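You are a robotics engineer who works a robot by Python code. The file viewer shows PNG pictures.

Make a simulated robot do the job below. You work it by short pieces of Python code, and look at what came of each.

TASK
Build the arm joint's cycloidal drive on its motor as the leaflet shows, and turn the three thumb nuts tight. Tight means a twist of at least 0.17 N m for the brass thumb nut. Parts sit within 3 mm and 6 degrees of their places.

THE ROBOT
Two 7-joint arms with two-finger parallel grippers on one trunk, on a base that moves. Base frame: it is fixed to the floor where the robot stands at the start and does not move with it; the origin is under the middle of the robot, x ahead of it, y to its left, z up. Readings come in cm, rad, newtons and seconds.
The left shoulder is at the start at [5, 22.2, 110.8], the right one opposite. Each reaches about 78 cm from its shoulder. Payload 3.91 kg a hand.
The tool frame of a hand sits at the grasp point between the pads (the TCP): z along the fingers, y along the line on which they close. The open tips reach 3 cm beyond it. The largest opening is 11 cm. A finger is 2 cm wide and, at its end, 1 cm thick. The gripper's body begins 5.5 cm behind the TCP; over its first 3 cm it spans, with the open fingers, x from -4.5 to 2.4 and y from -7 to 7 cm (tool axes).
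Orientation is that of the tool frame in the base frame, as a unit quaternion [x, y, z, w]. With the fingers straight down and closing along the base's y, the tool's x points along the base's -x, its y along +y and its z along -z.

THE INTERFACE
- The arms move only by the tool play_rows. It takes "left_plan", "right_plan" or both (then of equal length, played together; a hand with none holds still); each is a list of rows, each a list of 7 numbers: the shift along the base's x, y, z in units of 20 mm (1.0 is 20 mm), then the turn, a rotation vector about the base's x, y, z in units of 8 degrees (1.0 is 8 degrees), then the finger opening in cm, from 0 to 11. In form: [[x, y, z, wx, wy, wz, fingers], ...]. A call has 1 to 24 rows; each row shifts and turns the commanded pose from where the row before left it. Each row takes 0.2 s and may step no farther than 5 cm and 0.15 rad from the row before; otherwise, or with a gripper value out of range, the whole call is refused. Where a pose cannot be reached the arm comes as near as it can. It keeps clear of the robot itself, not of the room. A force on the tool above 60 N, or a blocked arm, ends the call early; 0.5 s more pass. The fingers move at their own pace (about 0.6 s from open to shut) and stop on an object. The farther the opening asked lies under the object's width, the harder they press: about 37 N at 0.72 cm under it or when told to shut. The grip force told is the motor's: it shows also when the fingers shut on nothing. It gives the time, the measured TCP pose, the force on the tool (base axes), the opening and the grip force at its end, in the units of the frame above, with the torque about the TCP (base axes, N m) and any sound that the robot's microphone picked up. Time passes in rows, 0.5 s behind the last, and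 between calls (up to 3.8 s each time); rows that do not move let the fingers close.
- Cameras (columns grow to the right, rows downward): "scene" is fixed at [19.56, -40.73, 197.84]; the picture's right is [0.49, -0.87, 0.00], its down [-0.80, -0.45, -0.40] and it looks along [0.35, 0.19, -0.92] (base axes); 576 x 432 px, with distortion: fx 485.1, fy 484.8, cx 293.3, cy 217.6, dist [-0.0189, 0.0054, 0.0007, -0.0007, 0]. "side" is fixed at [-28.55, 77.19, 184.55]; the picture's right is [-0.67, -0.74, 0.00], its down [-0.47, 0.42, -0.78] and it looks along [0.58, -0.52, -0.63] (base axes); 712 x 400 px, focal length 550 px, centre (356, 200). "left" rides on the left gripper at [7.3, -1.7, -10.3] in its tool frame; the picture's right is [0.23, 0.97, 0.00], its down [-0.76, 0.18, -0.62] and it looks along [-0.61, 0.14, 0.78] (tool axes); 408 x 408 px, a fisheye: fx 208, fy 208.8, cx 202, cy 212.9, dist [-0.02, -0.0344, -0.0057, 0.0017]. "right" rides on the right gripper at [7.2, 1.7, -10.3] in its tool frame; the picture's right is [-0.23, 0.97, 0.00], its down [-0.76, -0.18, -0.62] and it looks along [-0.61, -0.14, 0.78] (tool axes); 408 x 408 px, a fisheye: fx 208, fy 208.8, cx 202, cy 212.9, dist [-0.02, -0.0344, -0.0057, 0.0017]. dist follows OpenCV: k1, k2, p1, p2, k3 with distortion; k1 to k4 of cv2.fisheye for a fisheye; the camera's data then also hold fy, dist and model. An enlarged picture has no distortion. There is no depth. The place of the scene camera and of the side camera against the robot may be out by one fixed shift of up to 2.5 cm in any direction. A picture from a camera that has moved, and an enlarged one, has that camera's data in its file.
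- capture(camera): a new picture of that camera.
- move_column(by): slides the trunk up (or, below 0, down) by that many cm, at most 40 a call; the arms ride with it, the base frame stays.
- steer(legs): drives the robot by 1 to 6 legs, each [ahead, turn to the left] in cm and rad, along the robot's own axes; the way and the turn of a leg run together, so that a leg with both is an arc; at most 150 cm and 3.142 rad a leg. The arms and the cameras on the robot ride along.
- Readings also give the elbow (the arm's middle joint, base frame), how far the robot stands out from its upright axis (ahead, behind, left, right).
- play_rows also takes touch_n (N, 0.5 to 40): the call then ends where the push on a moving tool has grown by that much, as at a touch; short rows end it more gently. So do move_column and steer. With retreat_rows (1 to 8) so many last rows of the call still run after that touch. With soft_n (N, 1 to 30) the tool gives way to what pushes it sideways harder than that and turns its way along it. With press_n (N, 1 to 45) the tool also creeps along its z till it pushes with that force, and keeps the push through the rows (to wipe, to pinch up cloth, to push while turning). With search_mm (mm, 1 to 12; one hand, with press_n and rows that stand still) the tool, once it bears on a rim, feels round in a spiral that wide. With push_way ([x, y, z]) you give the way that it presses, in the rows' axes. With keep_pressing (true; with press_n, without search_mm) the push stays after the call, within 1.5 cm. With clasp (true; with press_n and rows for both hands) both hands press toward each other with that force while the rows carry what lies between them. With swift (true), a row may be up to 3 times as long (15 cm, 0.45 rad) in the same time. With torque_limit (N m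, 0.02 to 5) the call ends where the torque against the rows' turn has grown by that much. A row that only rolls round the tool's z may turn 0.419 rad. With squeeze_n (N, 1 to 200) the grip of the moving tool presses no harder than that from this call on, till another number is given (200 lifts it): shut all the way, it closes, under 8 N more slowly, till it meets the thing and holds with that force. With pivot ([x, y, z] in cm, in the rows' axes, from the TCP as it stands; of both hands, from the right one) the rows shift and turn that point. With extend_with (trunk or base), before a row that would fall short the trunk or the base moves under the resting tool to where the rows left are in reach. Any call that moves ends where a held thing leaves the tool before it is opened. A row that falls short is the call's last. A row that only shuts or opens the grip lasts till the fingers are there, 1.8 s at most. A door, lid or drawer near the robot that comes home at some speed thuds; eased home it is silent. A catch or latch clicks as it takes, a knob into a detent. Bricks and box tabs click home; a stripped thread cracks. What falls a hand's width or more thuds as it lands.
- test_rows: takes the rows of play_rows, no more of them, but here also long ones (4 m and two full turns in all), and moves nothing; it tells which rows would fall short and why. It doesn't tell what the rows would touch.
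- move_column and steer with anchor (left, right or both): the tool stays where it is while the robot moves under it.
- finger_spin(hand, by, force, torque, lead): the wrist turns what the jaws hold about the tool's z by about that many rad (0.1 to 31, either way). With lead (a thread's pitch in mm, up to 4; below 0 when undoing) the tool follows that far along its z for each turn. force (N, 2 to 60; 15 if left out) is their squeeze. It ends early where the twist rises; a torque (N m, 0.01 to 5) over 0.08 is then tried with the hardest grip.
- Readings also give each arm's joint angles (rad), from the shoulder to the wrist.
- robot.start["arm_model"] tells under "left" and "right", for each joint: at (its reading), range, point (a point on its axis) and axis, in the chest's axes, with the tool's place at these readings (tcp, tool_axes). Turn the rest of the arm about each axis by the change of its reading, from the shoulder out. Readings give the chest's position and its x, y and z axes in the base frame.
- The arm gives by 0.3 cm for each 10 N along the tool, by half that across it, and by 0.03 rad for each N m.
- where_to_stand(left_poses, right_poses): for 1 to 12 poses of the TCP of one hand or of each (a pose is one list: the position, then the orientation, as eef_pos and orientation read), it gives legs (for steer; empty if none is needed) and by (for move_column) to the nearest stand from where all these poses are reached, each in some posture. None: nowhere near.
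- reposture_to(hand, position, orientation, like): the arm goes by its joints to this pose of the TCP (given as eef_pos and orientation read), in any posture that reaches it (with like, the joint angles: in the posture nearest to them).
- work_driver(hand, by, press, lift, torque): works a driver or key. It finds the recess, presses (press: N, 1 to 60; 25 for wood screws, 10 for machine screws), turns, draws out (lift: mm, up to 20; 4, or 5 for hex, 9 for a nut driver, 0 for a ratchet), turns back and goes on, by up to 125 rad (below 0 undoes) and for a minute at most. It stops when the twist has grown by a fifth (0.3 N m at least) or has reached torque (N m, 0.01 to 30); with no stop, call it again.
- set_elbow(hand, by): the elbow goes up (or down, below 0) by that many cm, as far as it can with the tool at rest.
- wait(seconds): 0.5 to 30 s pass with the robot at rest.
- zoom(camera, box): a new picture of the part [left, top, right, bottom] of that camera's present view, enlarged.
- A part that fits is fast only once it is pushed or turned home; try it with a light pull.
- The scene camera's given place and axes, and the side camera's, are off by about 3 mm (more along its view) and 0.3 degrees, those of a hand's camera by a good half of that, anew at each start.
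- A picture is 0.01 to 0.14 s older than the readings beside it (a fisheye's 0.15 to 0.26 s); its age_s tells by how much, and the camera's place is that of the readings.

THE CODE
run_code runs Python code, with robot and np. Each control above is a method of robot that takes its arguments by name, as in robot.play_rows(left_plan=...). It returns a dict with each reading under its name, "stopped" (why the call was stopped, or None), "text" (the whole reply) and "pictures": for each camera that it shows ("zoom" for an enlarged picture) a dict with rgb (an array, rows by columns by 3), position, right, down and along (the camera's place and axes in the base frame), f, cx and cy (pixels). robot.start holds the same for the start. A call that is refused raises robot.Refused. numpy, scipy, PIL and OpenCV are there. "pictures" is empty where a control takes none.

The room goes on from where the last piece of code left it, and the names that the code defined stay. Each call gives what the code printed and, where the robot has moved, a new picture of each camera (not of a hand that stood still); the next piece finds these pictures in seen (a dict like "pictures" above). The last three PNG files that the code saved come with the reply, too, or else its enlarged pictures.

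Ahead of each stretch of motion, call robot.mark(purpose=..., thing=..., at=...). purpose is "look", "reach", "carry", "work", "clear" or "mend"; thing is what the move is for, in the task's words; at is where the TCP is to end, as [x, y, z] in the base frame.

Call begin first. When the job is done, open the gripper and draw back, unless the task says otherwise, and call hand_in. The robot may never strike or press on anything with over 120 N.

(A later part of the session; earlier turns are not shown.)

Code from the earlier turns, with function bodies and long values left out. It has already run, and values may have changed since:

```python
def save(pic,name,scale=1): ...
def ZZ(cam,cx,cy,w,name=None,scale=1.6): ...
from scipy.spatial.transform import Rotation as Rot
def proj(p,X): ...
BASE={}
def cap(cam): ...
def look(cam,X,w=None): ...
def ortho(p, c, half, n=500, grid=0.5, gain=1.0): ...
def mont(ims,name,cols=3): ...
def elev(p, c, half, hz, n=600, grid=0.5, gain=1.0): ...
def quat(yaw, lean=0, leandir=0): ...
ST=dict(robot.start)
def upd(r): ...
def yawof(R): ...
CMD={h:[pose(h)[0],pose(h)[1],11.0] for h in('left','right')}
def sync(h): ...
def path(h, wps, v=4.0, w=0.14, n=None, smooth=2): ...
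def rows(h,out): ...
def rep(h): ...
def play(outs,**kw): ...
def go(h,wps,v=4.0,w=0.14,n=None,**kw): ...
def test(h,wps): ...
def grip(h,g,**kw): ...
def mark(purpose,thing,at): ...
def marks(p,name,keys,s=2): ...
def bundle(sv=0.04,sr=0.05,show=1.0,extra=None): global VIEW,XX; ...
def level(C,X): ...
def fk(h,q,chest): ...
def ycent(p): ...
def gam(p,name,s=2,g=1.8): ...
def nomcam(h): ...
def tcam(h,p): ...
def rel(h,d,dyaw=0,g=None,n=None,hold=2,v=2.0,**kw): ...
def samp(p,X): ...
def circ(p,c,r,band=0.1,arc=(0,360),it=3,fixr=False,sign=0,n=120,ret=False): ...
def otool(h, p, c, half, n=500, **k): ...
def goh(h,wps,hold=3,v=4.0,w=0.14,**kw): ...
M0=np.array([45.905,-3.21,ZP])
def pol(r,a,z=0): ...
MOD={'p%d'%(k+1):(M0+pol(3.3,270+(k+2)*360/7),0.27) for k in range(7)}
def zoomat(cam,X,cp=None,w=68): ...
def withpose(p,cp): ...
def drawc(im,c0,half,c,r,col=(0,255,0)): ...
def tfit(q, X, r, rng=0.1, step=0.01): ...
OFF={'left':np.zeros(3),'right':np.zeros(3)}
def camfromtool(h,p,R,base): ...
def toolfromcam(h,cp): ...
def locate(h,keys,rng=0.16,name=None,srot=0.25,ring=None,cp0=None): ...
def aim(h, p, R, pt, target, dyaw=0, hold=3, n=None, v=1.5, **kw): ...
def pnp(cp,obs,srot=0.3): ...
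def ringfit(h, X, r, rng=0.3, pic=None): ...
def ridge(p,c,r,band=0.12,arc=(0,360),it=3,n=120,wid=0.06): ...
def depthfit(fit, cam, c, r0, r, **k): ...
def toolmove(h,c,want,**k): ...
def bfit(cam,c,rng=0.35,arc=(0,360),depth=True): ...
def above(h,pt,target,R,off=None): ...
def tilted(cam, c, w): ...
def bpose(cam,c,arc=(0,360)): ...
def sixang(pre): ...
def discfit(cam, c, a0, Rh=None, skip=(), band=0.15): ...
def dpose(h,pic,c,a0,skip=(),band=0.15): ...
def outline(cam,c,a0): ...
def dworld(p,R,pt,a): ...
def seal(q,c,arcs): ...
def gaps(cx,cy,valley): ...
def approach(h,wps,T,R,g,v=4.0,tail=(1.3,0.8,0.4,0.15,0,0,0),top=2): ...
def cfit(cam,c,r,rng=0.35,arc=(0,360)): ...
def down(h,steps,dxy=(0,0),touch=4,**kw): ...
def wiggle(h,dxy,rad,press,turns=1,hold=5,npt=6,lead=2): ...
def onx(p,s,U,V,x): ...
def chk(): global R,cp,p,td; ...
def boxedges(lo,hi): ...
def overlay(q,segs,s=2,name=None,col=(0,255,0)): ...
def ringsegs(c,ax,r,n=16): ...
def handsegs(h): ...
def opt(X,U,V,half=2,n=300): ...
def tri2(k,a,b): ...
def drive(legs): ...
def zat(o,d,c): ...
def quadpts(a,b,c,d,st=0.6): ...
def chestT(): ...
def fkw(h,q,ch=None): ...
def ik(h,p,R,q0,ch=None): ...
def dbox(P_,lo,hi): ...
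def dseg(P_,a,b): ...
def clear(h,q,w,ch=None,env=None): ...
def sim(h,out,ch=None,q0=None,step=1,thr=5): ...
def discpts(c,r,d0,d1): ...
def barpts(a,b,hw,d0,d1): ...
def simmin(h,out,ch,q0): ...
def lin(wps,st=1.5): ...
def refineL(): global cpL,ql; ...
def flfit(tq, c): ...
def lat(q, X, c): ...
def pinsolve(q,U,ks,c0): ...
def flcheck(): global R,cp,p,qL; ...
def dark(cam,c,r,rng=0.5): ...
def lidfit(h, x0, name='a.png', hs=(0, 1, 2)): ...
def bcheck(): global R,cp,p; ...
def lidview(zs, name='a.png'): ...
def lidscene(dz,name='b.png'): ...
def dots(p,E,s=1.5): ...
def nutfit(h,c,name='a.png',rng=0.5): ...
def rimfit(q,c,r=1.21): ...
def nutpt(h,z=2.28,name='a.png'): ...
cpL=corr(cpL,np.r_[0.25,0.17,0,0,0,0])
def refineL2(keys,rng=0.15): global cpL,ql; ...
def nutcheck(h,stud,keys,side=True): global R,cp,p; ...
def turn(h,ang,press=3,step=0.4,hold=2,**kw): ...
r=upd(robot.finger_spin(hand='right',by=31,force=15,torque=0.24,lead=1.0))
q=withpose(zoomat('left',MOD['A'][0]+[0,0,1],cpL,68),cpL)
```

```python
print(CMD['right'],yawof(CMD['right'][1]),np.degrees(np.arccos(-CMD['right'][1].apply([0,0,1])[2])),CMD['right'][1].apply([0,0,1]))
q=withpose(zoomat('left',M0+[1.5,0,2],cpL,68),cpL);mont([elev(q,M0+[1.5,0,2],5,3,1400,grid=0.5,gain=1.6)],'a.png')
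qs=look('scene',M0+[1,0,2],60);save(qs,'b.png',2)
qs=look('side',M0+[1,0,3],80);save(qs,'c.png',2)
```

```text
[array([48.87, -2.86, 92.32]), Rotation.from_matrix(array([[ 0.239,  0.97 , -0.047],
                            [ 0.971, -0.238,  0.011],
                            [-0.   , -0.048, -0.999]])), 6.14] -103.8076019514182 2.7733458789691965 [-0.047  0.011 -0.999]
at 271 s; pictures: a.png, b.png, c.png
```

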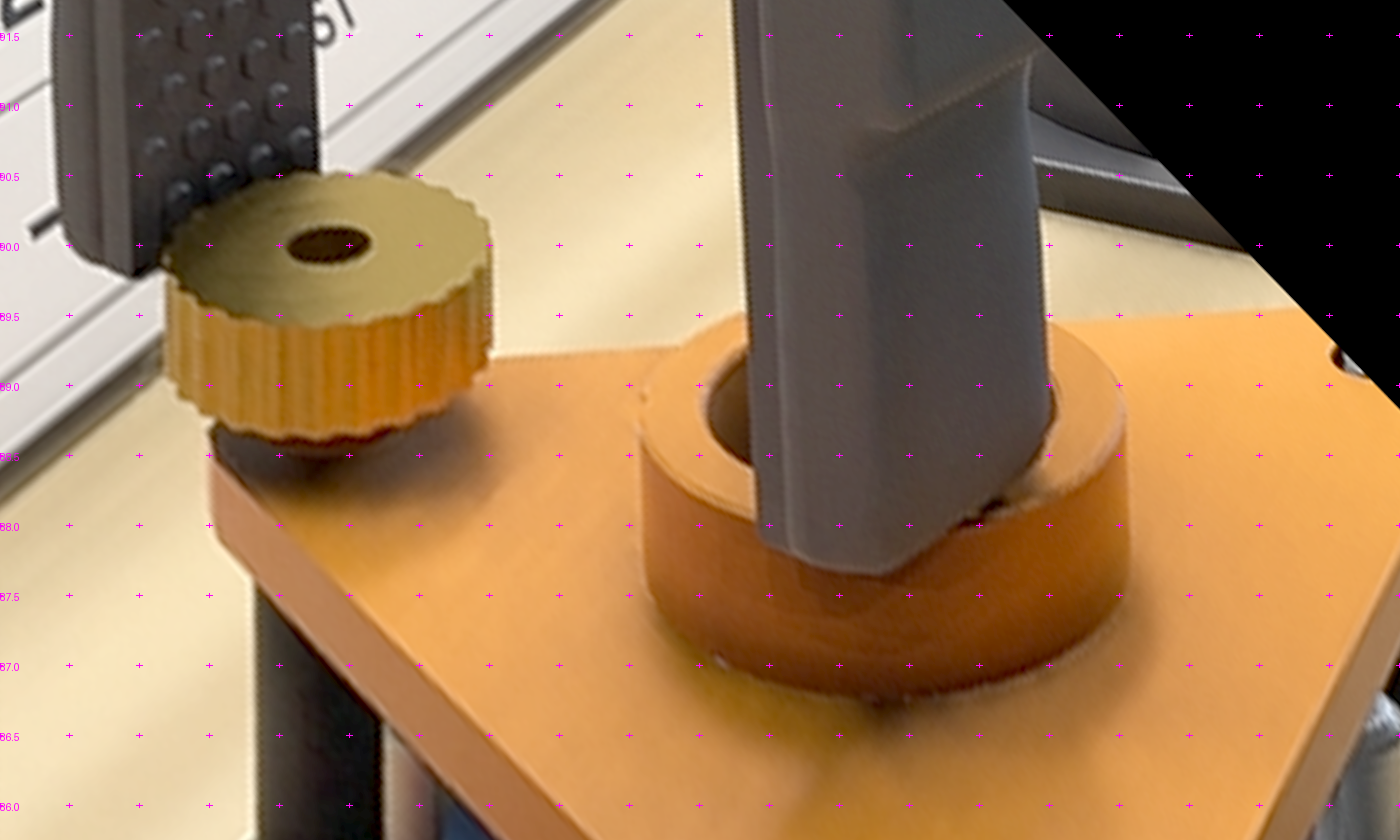

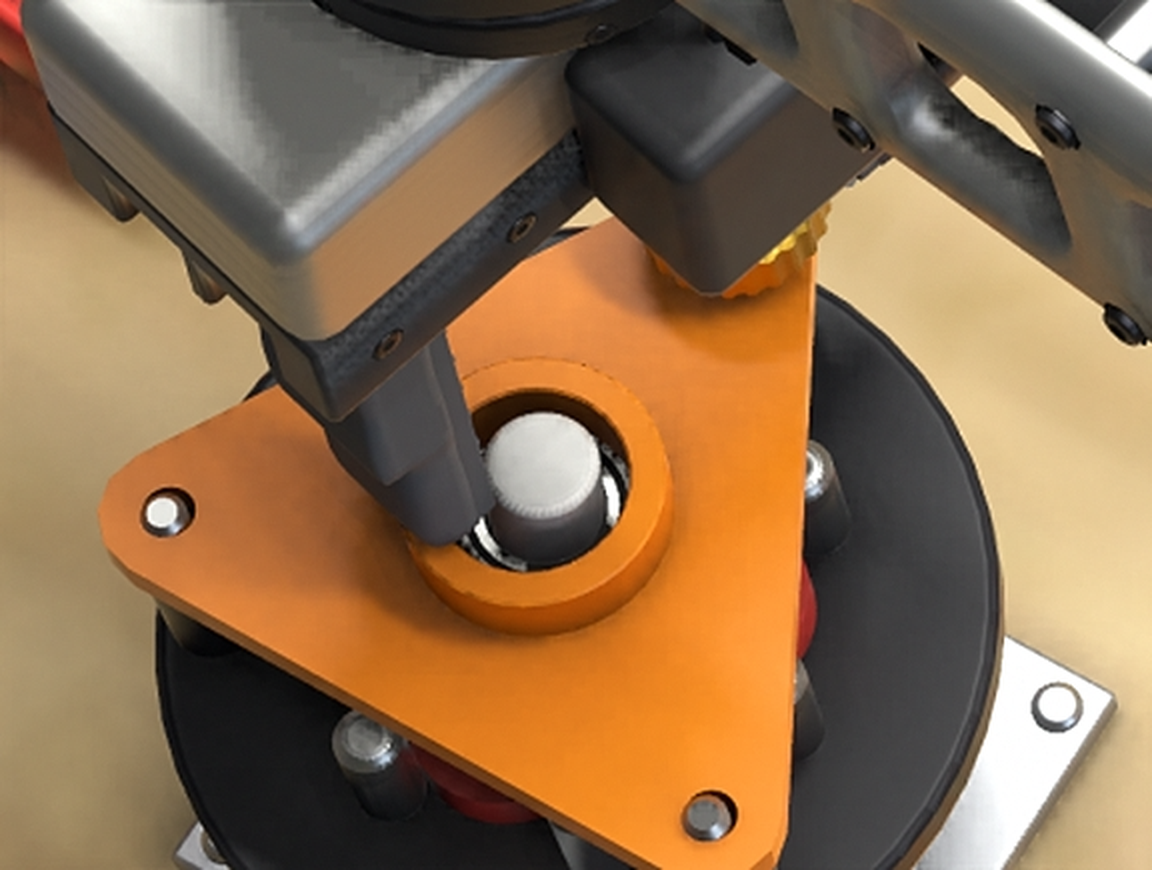

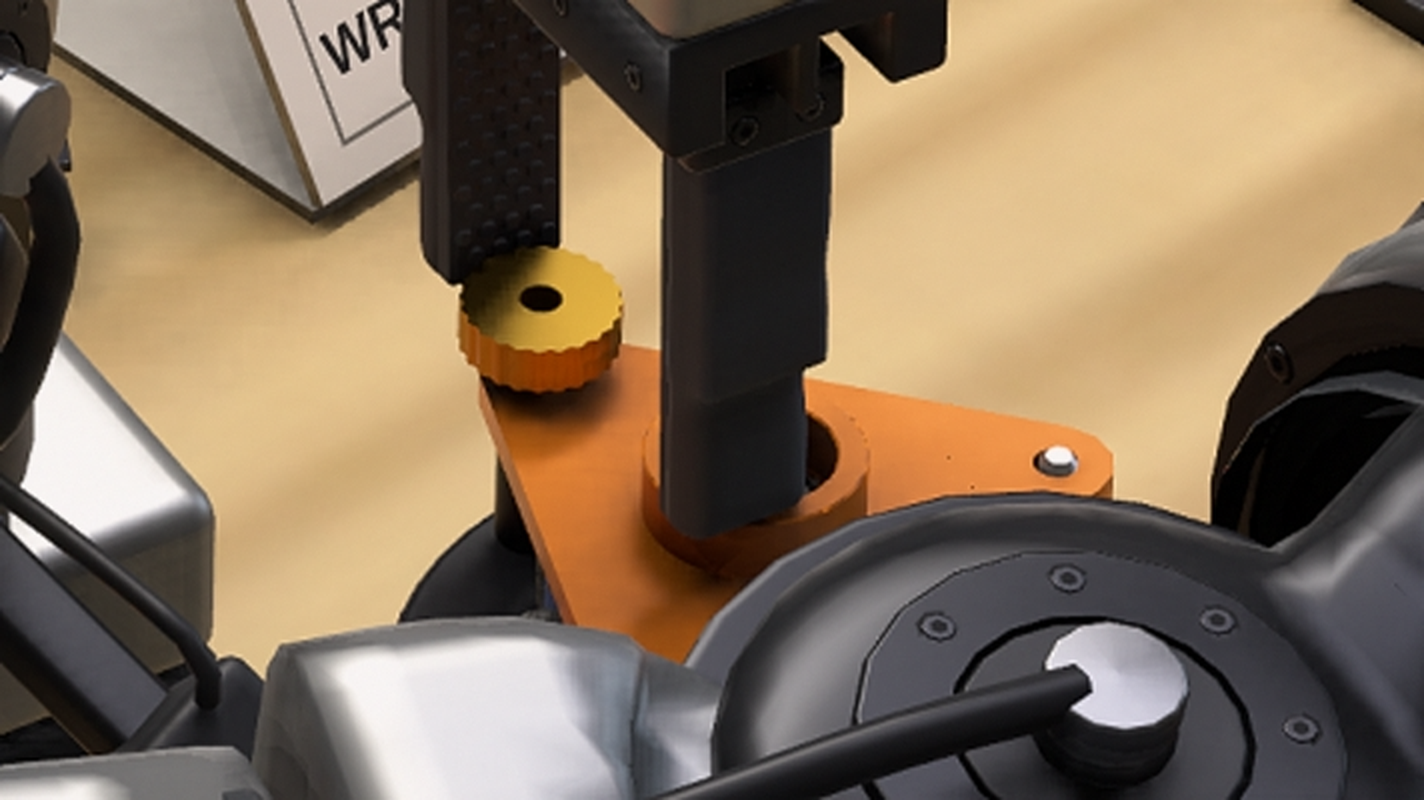

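```python
OFF['right']=np.array([0.05,0,0.1])
cp,p,R=locate('right',['B','C','p2'],rng=0.3,name='b.png',srot=0.2)
def lidstate(name='a.png'):
    ims=[]
    for k in 'BC':
        q=withpose(zoomat('left',MOD[k][0],cpL,68),cpL);ims.append(elev(q,MOD[k][0]-[0,0,0.5],1.5,1.5,500,grid=0.25,gain=1.6))
    q=withpose(zoomat('left',MOD['A'][0],cpL,68),cpL);ims.append(elev(q,MOD['A'][0]+[0,0,0.0],1.5,1.5,500,grid=0.25,gain=1.6))
    mont(ims,name,3)
lidstate()
qq=withpose(zoomat('right',M0+[0,0,2.3],cp),cp);mont([ortho(qq,M0+[0,0,2.3],2,800,grid=0.25)],'c.png')
```

```text
locate rms 1.34 max 1.99 tool [48.961 -2.83  92.487] cmd-true [-0.091 -0.03  -0.167] rot err [ 0.428 -0.374 -0.117]
at 274 s; pictures: b.png, a.png, c.png
```

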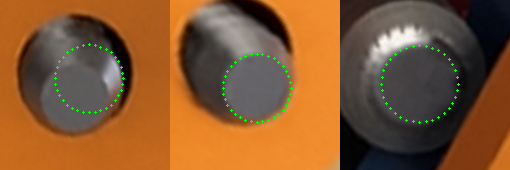

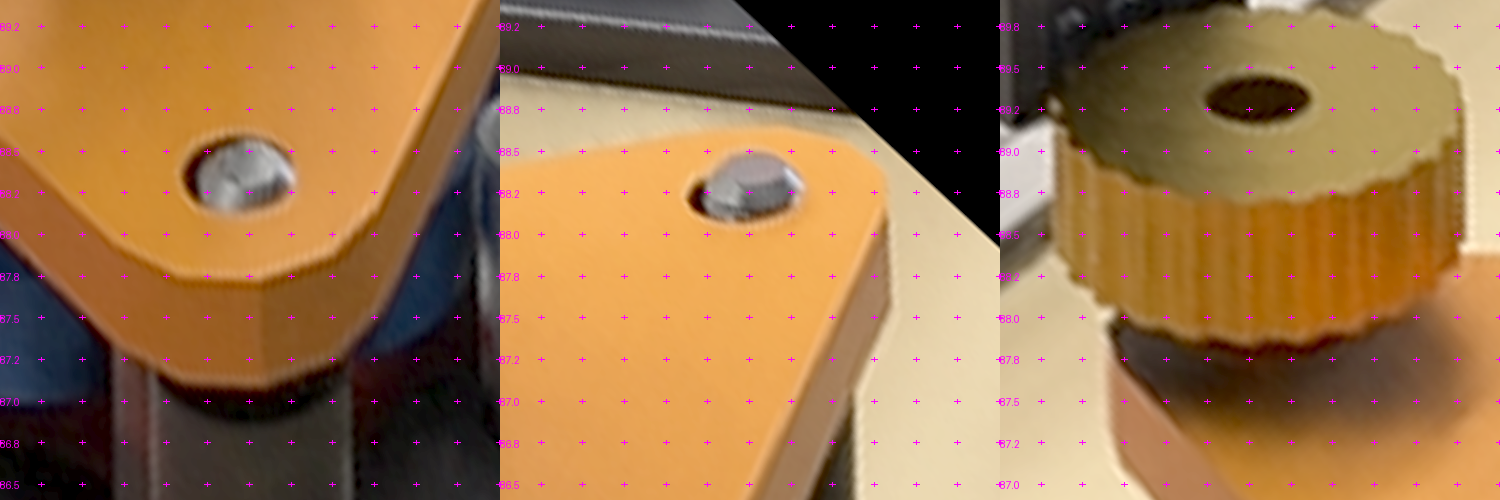

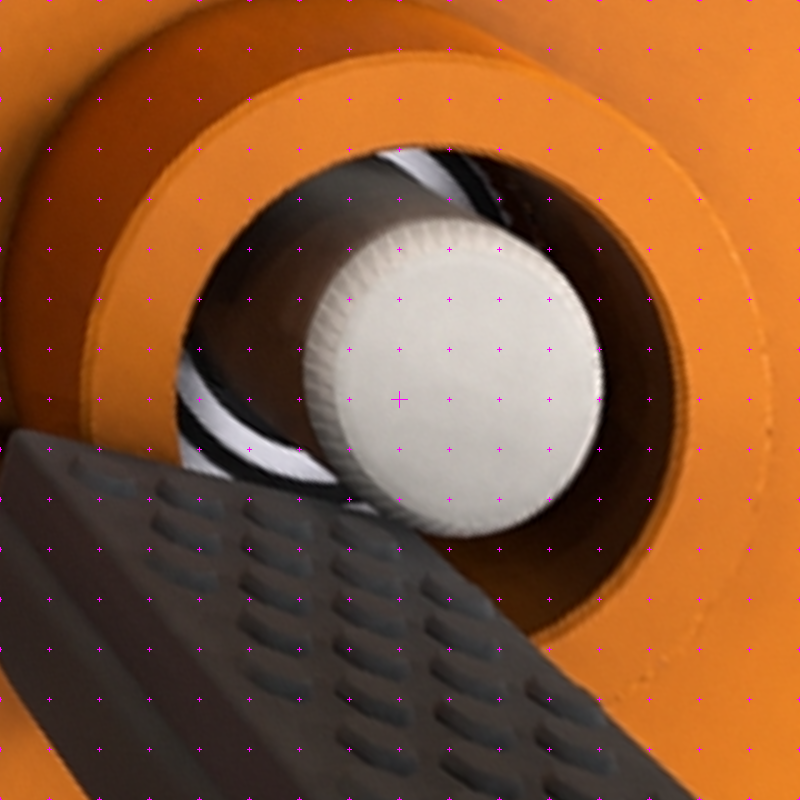

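```python
mark('mend','lid',CMD['right'][0])
r=grip('right',7.0)
lidstate()
qs=look('scene',M0+[1,0,2],60);save(qs,'b.png',2)
ZZ('right',204,170,140,'c.png',2)
```

```text
right t=274.4 pos [48.83 -2.85 92.33] err [-0.04  0.01  0.01] yaw -103.5 rerr [-0.33 -0.12  0.33] F [-0.1, 0.3, 0.0] M [-0.05, -0.02, -0.03] w 7.0 0.1 
   q [1.744, 0.127, -1.735, 1.705, -1.372, 1.41, 0.066] elb [43.15, -30.68, 115.42] chest [12.49, -2.04, 110.85]
stopped: None ["right joints allow a turn about the tool's z of: [3.665, -2.967]", 'stops so far: 1']
at 274 s; pictures: scene, right, side, a.png, b.png, c.png
```

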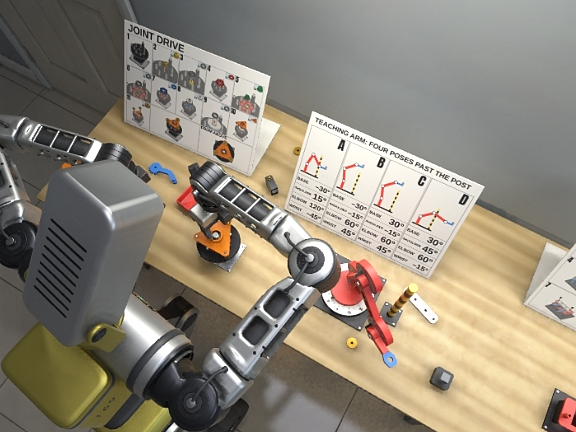

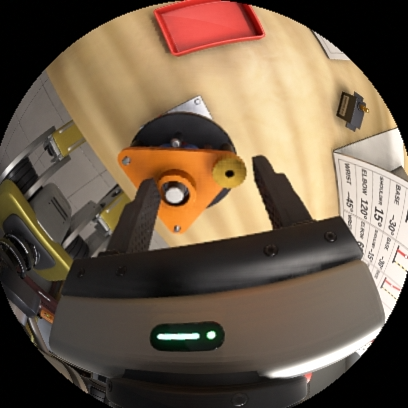

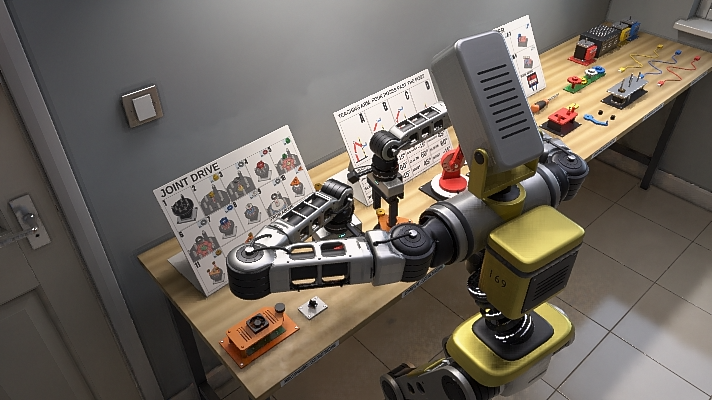

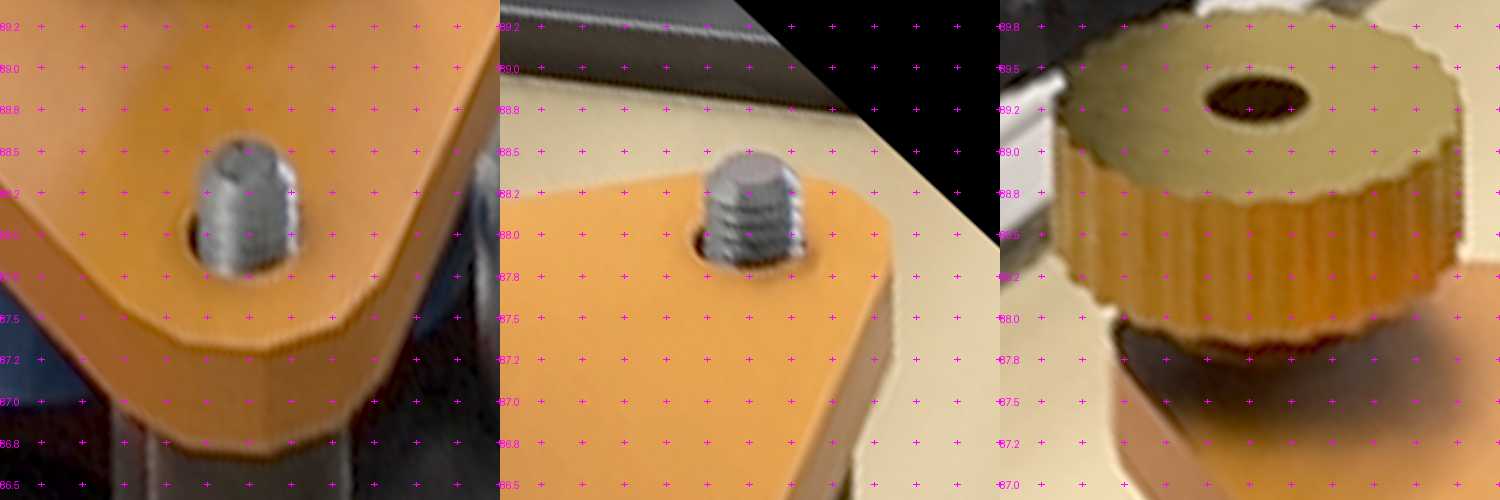

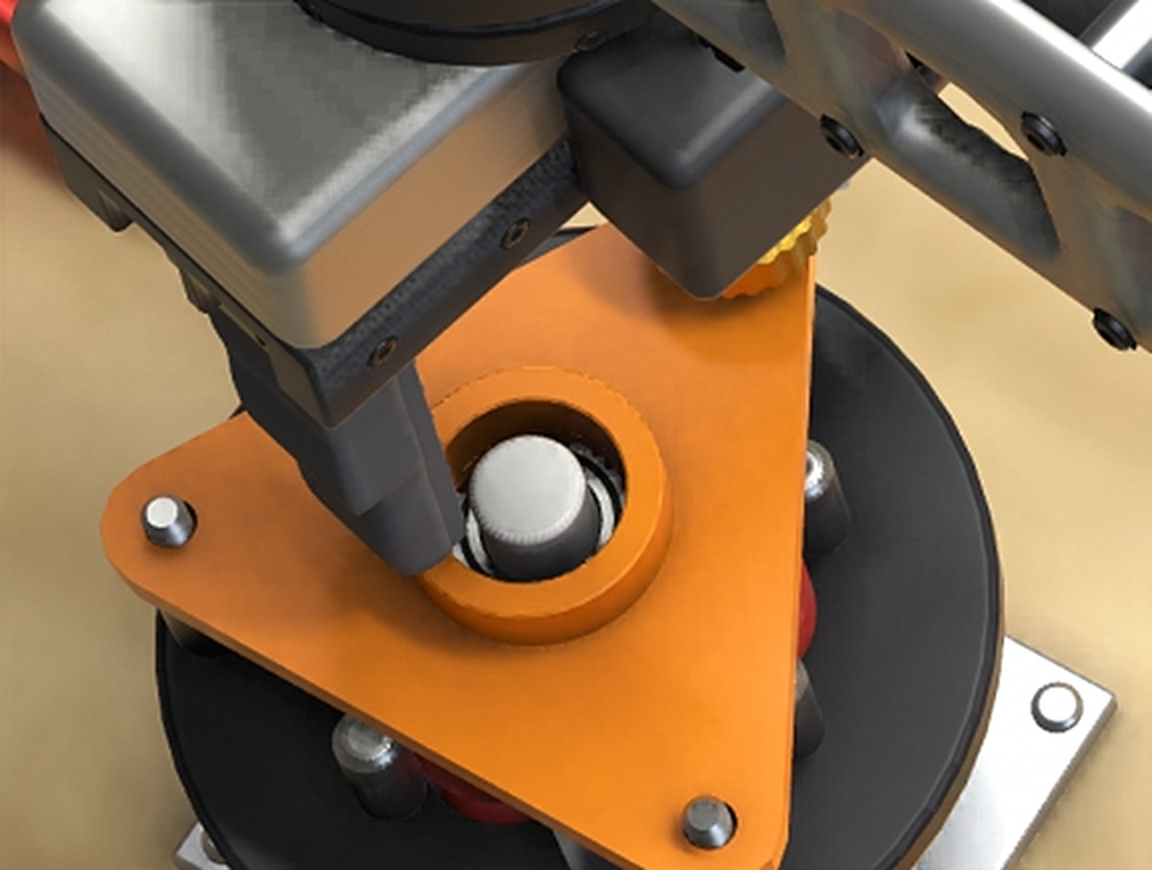

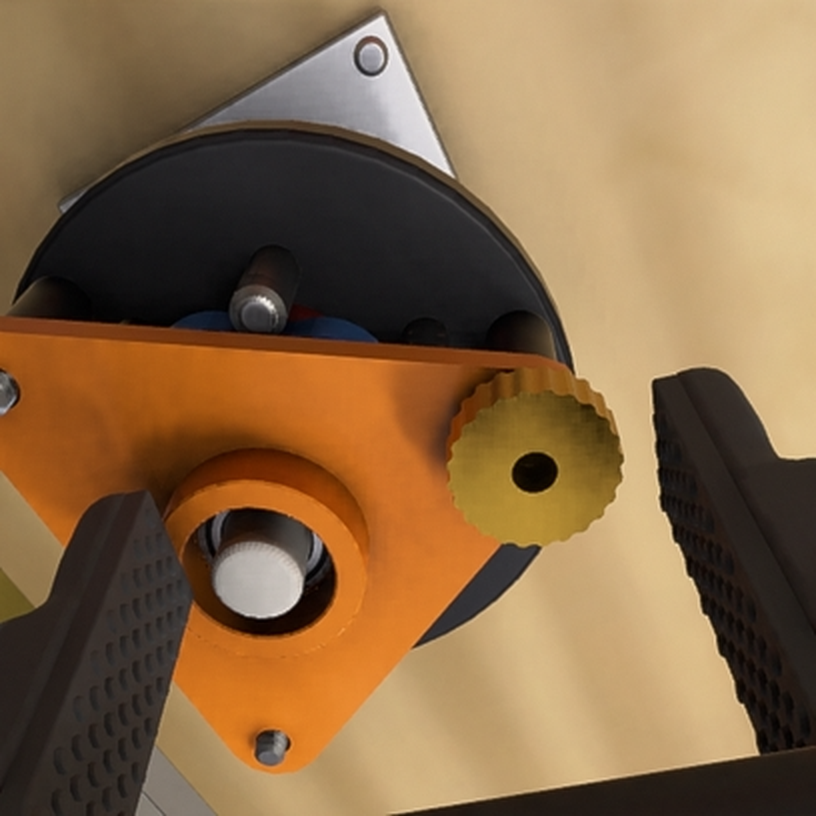

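```python
SA=MOD['A'][0].copy();ZN=89.5
pR=CMD['right'][0].copy();Rg=quat(15)
T=np.r_[SA[:2]+[0.12,0.0],ZN+3.0+0.35+0.1]
o=[[pR+[0,0,0.4],CMD['right'][1],7.0],[pR+[0,0,0.7],CMD['right'][1],7.0]]
sv=CMD['right'];CMD['right']=o[-1]
o+=path('right',[(T+[0,0,0.1],quat(-90),3.3)],n=3);CMD['right']=o[-1]
# pure rolls back to the start of a stroke
for a in np.cumsum([0.3,0.4,0.4,0.4,0.23,0.1])/1.83*105: o.append([T+[0,0,0.1],quat(-90+a),3.3])
o+=[[T,Rg,3.3]]*3;CMD['right']=sv
mark('mend','thumb nut 1',T)
r=play({'right':o})
ptN=nutpt('right',3.35)
cp,p,R=locate('right',['B','C'],rng=0.25,name='b.png',srot=0.15)
print('nut top',p+R.apply(ptN)-SA)
def topcheck(cp,h='right',name='c.png'):
    qq=withpose(zoomat(h,M0+[0,0,2.3],cp),cp)
    b=circ(qq,M0+[0,0,2.3],1.25,0.08);s=circ(qq,M0+[0,0,2.4],0.62,0.08);print('bore',b[0]-M0,b[1:],'shaft',s[0]-M0,s[1:])
    mont([ortho(qq,M0+[0,0,2.3],2,700,grid=0.25),ortho(qq,M0+[0,0,1.19],2,700,grid=0.25)],name)
topcheck(cp)
```

```text
right t=277.3 pos [50.63 -3.26 93.02] err [-0.095 -0.05   0.07 ] yaw 15.2 rerr [ 0.14 -0.21  0.17] F [-0.1, -0.1, -0.5] M [0.01, -0.03, 0.01] w 3.29 0.2 
   q [1.682, 0.143, -1.655, 1.674, -1.468, 1.487, -2.026] elb [43.43, -31.27, 114.12] chest [12.49, -2.03, 110.84]
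stopped: None ["right joints allow a turn about the tool's z of: [5.061, -0.873]", 'stops so far: 1']
hole [0.191 0.157 3.35 ] 0.3211 1.0 far rim [0.207 0.161 3.35 ] 1.2203 0.68 rim [0.192 0.156 3.35 ] 1.2256 0.62
nut in tool [0.146 0.149 3.437] 1.2143 0.028
locate rms 0.43 max 0.61 tool [50.715 -3.124 93.321] cmd-true [ 0.01  -0.086 -0.371] rot err [-0.007  0.001  0.452]
nut top [-0.07   0.19   1.474]
bore [0.057 0.035 2.3  ] (1.2014, 0.64) shaft [0.015 0.076 2.4  ] (0.6929, 0.78)
at 277 s; pictures: scene, right, side, a.png, b.png, c.png
```

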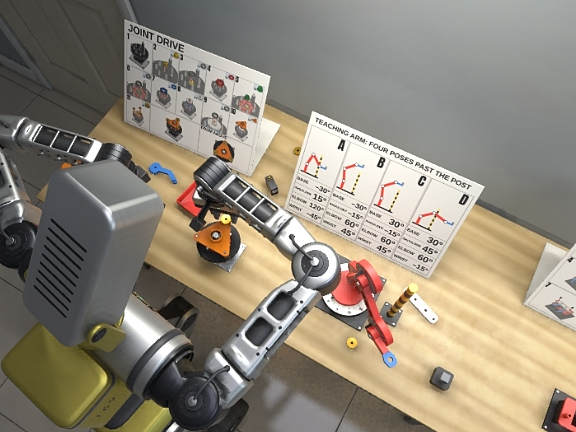

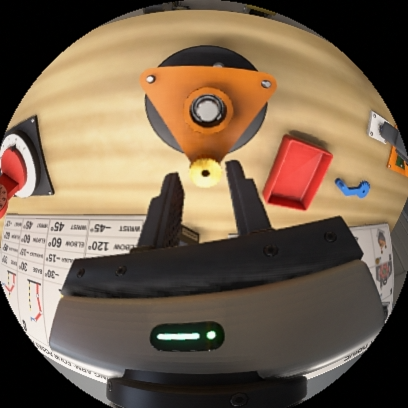

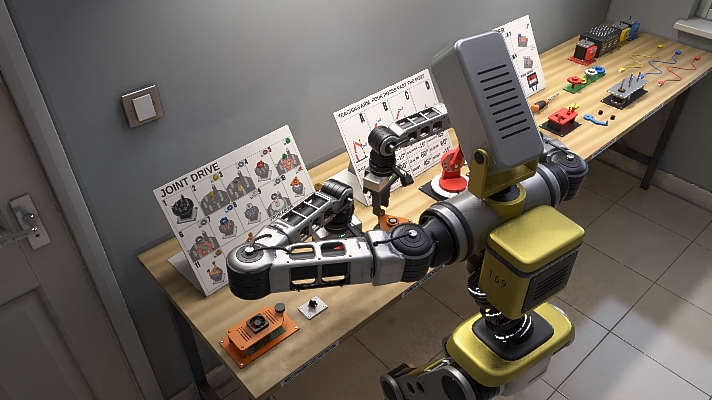

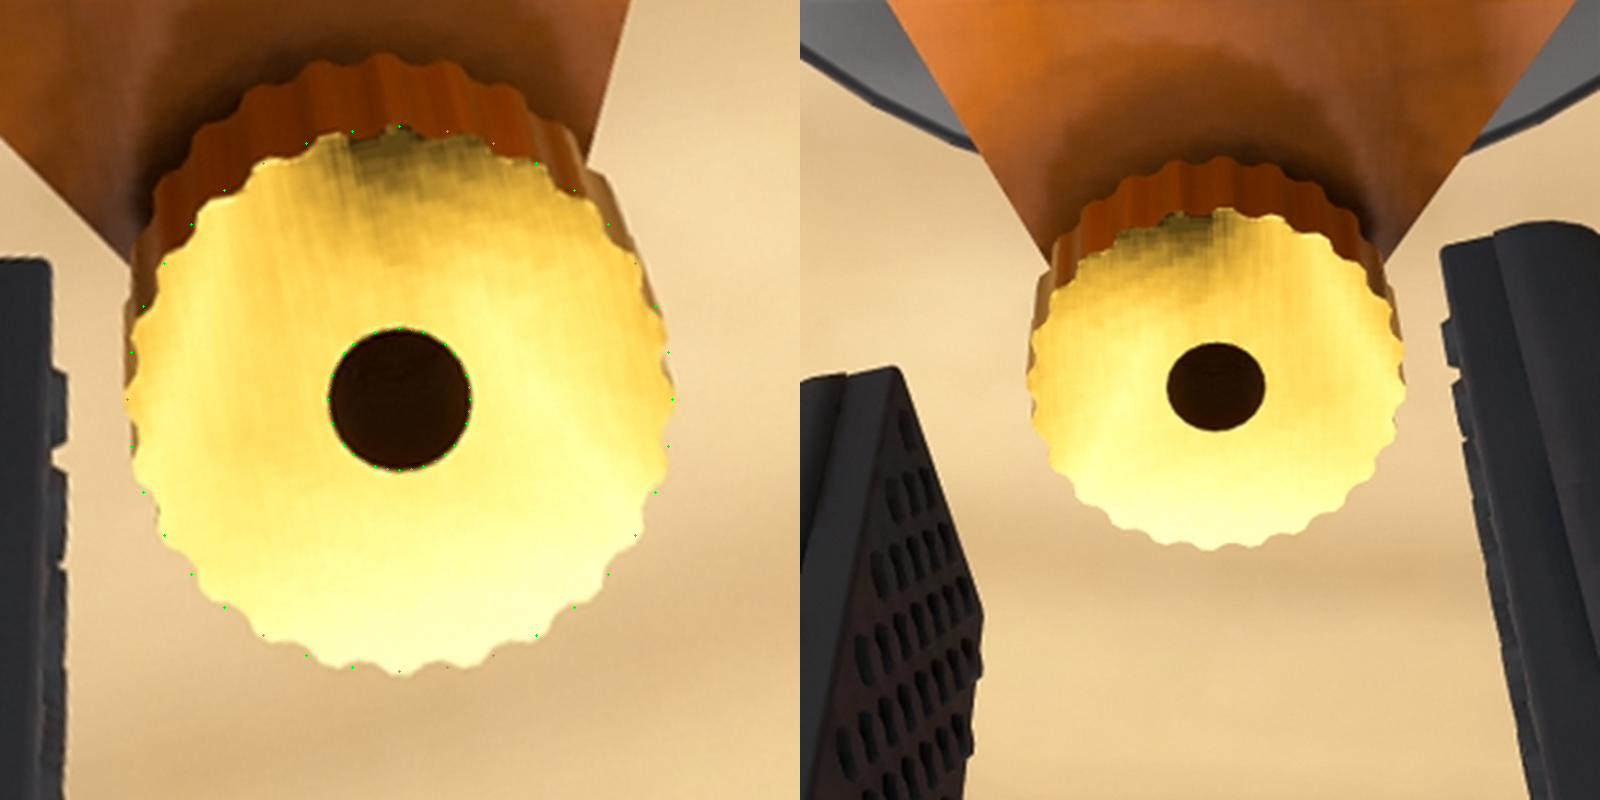

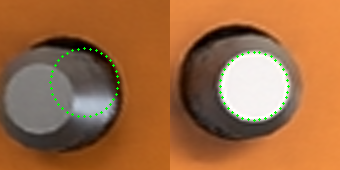

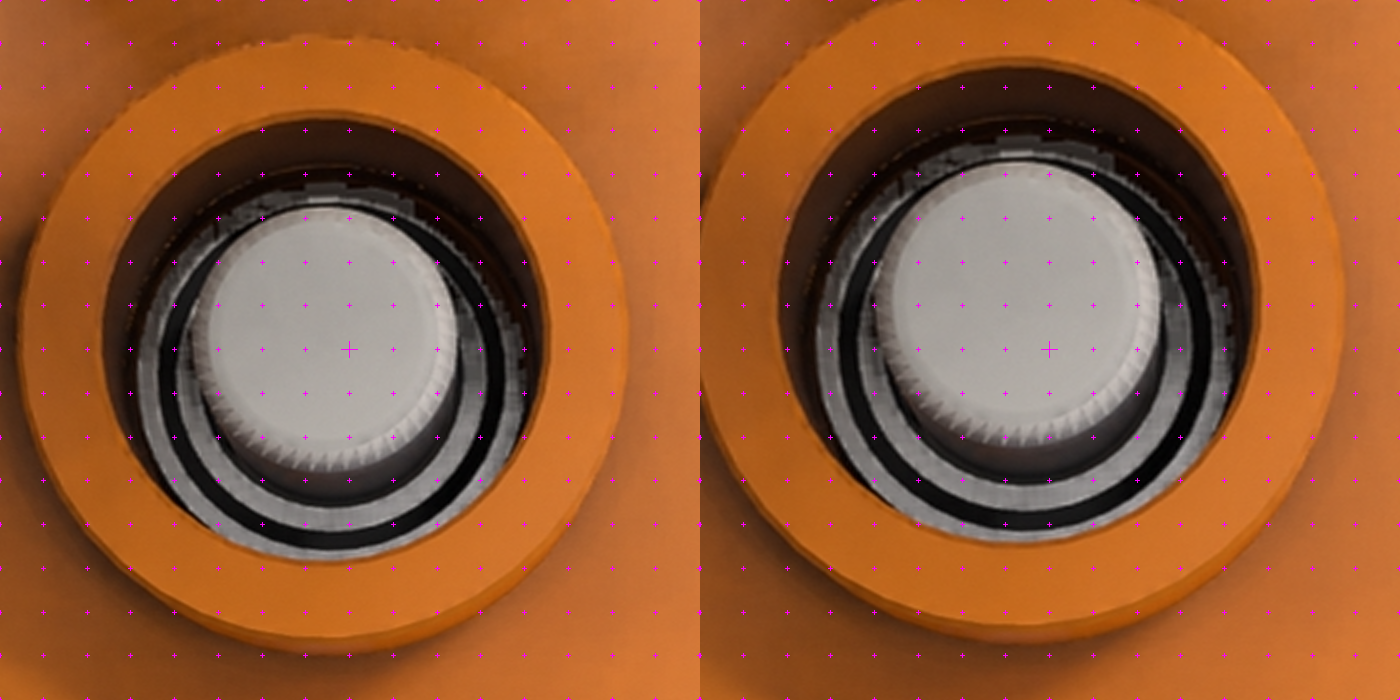

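```python
def sfit(q,X,r=0.2,rng=0.3):
    # stud top: even inside, edge all round
    X=np.array(X,float);a=np.linspace(0,2*np.pi,32,endpoint=False);e=np.c_[np.cos(a),np.sin(a),0*a]
    g=np.arange(-rng,rng+1e-9,0.01);D=np.array([[i,j,0] for i in g for j in g])
    I=[np.log(samp(q,X+D[:,None,:]+e[None]*rr).mean(2)+10) for rr in(0.06,0.12,r-0.03,r+0.025)]
    ins=np.concatenate(I[:3],1);s=np.sqrt(np.abs(I[3]-I[2])+1e-4).mean(1)-2.5*ins.std(1)
    c=X+D[s.argmax()];c2=circ(q,c,r,0.03,fixr=True,it=1)[0]
    return c2 if np.linalg.norm(c2-c)<0.03 else c
def locate2(h,keys,rng=0.3,name='b.png',srot=0.15,extra=()):
    cap(h);prior=camfromtool(h,CMD[h][0]-OFF[h],CMD[h][1],BASE[h]);cp=prior
    P={k:zoomat(h,MOD[k][0],cp) for k in keys}
    for rg in(rng,0.05):
        obs=list(extra);ims=[]
        for k in keys:
            X,r=MOD[k];q=withpose(P[k],cp)
            c=sfit(q,X,r,rg) if r<0.25 else dark(q,X,r,rg)[0]
            obs.append((X,P[k],*proj(q,c)[0]));ims.append(drawc(ortho(q,X,0.6,240,grid=0),X,0.6,c,r))
        cp,x,er=pnp(prior,obs,srot)
    p,R=toolfromcam(h,cp)
    print('locate rms %.2f'%er.std(),'tool',p,'cmd-true',CMD[h][0]-p,'rot err',np.degrees((R*CMD[h][1].inv()).as_rotvec()))
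    OFF[h]=CMD[h][0]-p;mont(ims,name,6);return cp,p,R
OFF['right']=np.array([0.1,0.05,0.05])
cp,p,R=locate2('right','BC');print('nut top',p+R.apply(ptN)-SA)
qq=withpose(zoomat('right',M0+[0,0,2.3],cp),cp)
print('boss',depthfit(circ,qq,M0+[0,0,2.3],1.68,1.68,band=0.06)[0]-M0)
print('seal',bfit(qq,M0+[0,0,1.19],0.15,arc=(70,290))[0]-M0)
mont([ortho(qq,M0+[0,0,2.4],2,700,grid=0.25),ortho(qq,M0+[0,0,1.19],2,700,grid=0.25)],'c.png')
```

```text
locate rms 0.03 tool [50.764 -3.307 92.842] cmd-true [-0.039  0.097  0.108] rot err [ 0.    -0.001 -0.037]
nut top [-0.021  0.009  0.995]
boss [ 0.051 -0.017  2.217]
seal [-0.001 -0.016  1.215]
at 277 s; pictures: b.png, c.png
```

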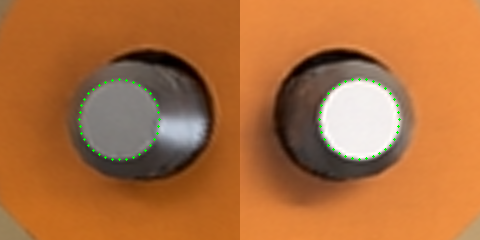

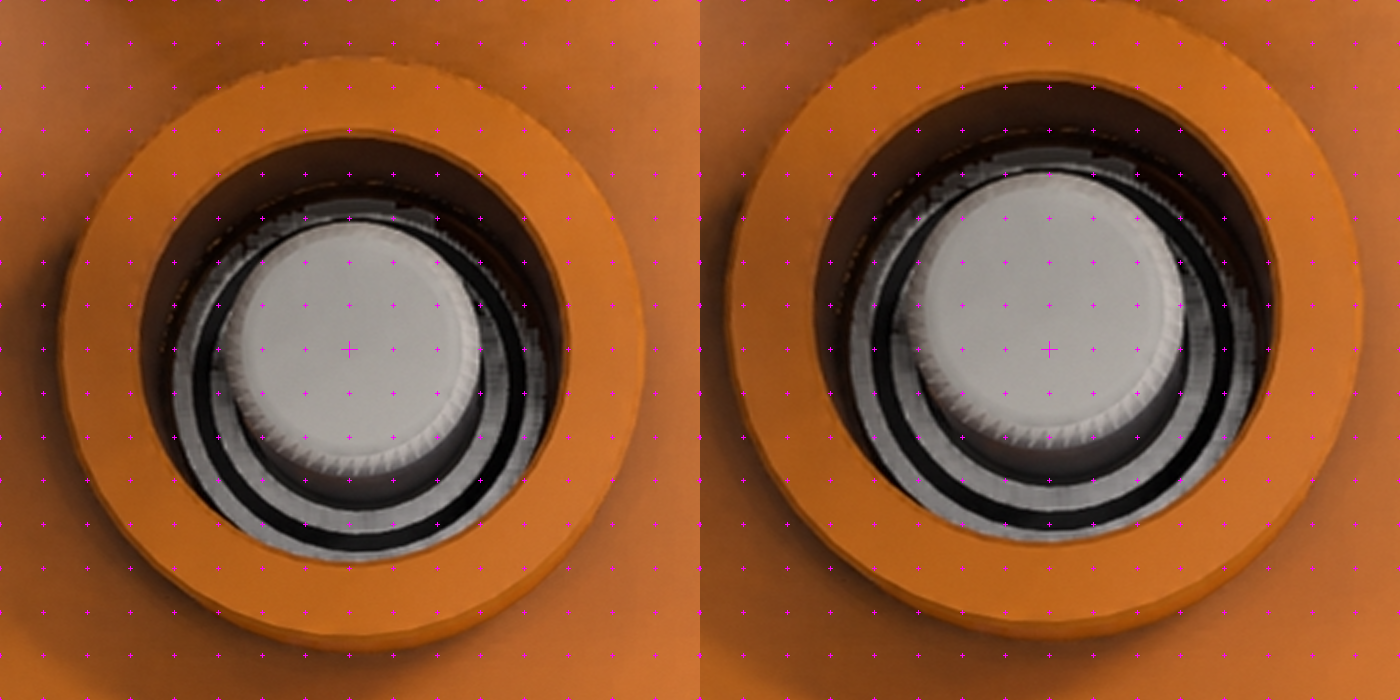

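```python
mark('reach','thumb nut 1',CMD['right'][0]-[0,0,1.15])
r=toolmove('right',ptN,[0,0,2.27],n=3,hold=2)
ptN=nutpt('right',2.27)
```

```text
right t=278.4 pos [50.51 -3.17 91.87] err [-0.035 -0.066  0.087] yaw 15.1 rerr [ 0.14 -0.21  0.06] F [0.3, 0.3, 0.2] M [-0.01, -0.03, 0.03] w 3.29 0.1 
   q [1.665, 0.14, -1.67, 1.677, -1.487, 1.47, -2.016] elb [43.37, -31.09, 113.35] chest [12.49, -2.03, 110.84]
stopped: None ["right joints allow a turn about the tool's z of: [5.061, -0.873]", 'stops so far: 1']
hole [ 0.035 -0.005  2.27 ] 0.321 1.0 far rim [0.055 0.002 2.27 ] 1.2231 0.77 rim [ 0.036 -0.007  2.27 ] 1.2238 0.65
nut in tool [-0.018 -0.016  2.362] 1.2131 0.0269
at 278 s; pictures: scene, right, side, a.png
```

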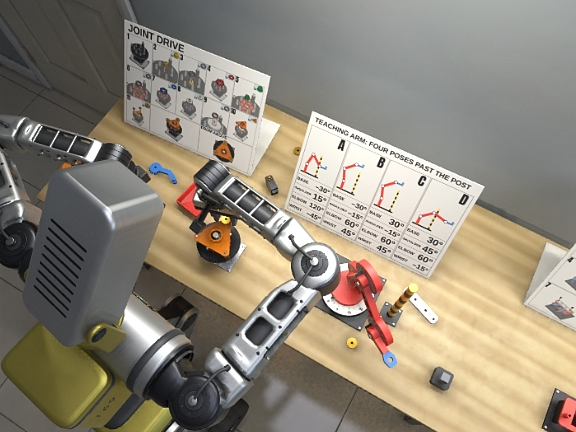

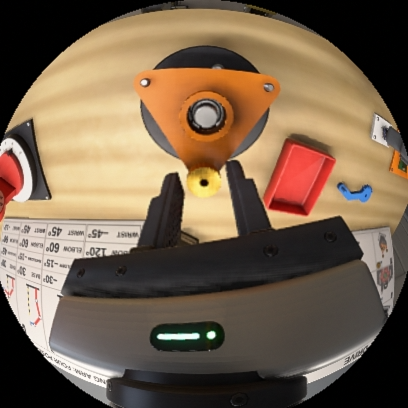

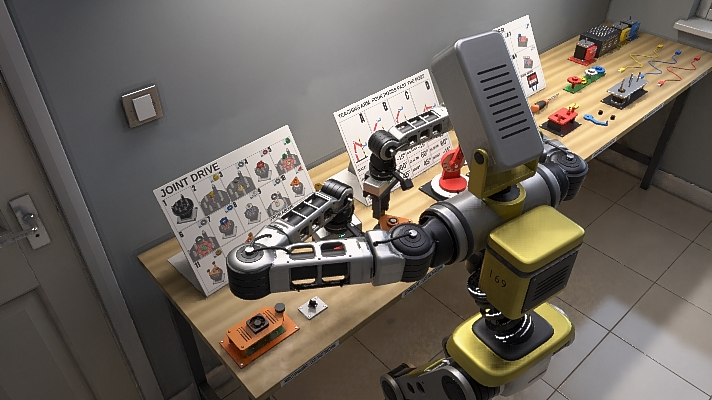

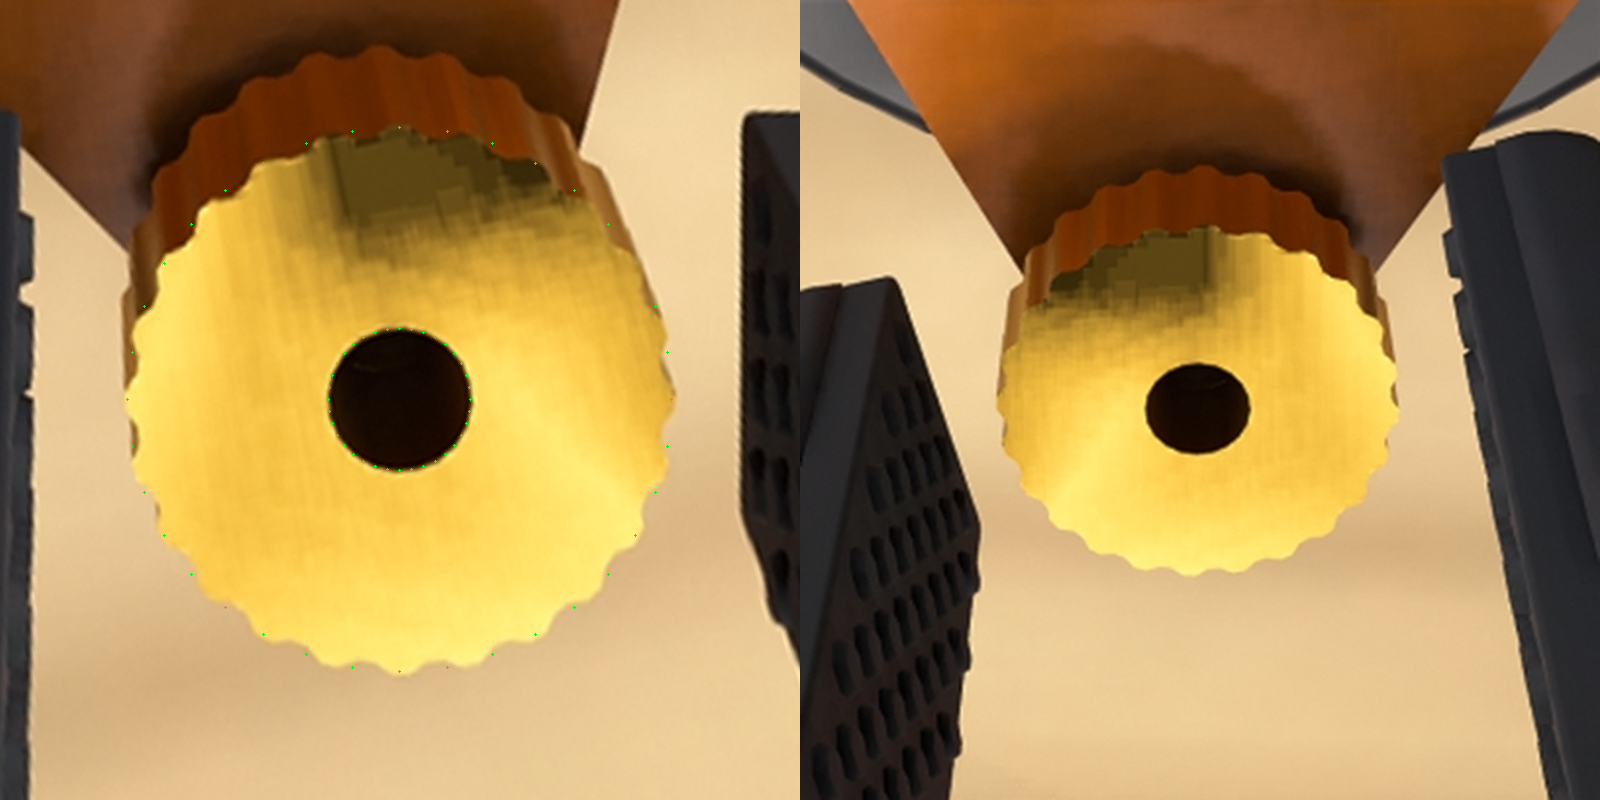

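```python
def roll(h,ang,step=0.4,hold=0,lead=0.1,**kw):
    p0,R0,g=CMD[h];n=int(np.ceil(abs(ang)/step))+1;w=np.ones(n);w[0]=.5;w[-1]=.5;s=np.cumsum(w)/w.sum()*ang
    o=[[p0-[0,0,lead*a/2/np.pi],R0*Rot.from_rotvec([0,0,a]),g] for a in s];o+=[o[-1]]*hold
    y0=Rot.from_quat(ST[h+'_orientation'])
    r=play({h:o},**kw)
    a=((y0.inv()*Rot.from_quat(ST[h+'_orientation'])).as_rotvec()[2])%(2*np.pi)
    if a>6.0:a-=2*np.pi
    print('turned %.2f'%a)
    if r['stopped']: CMD[h]=[p0-[0,0,lead*a/2/np.pi],R0*Rot.from_rotvec([0,0,a]),g]
    return r,a
def sideN(k,name='a.png'):
    q=withpose(zoomat('left',MOD[k][0]+[0,0,0.6],cpL,68),cpL);mont([elev(q,MOD[k][0]+[0,0,0.6],2,1.5,1000,grid=0.25,gain=1.4)],name)
mark('work','thumb nut 1',CMD['right'][0])
r=grip('right',0,squeeze_n=12)
P0=CMD['right'][0].copy()
r,a=roll('right',4.2,0.35,torque_limit=0.1)
sideN('A');ptN=nutpt('right',2.3,'c.png')
```

```text
right t=279.6 pos [50.52 -3.19 91.86] err [-0.025 -0.086  0.077] yaw 15.1 rerr [ 0.14 -0.21  0.06] F [-0.5, -0.4, -1.2] M [-0.02, 0.02, -0.03] w 2.38 9.9 
   q [1.665, 0.14, -1.67, 1.677, -1.487, 1.47, -2.016] elb [43.37, -31.09, 113.35] chest [12.49, -2.04, 110.84]
stopped: None ["right joints allow a turn about the tool's z of: [5.061, -0.873]", 'stops so far: 1']
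right t=282.8 pos [50.49 -3.06 91.85] err [-0.055  0.044  0.133] yaw 134.3 rerr [-0.17  0.19 -0.05] F [0.1, -2.4, 0.8] M [-0.02, -0.06, -0.05] w 2.38 9.2 
   q [1.813, 0.106, -1.827, 1.669, -1.344, 1.328, 2.159] elb [42.87, -30.1, 117.51] chest [12.61, -2.09, 110.72]
stopped: None ["right joints allow a turn about the tool's z of: [0.873, -5.061]", 'stops so far: 1']
turned 4.20
hole [0.015 0.005 2.3  ] 0.324 1.0 far rim [ 0.046 -0.013  2.3  ] 1.2419 0.75 rim [ 0.02  -0.004  2.3  ] 1.2325 0.62
nut in tool [0.004 0.002 2.321] 1.22 0.028
at 283 s; pictures: scene, right, side, a.png, c.png
```

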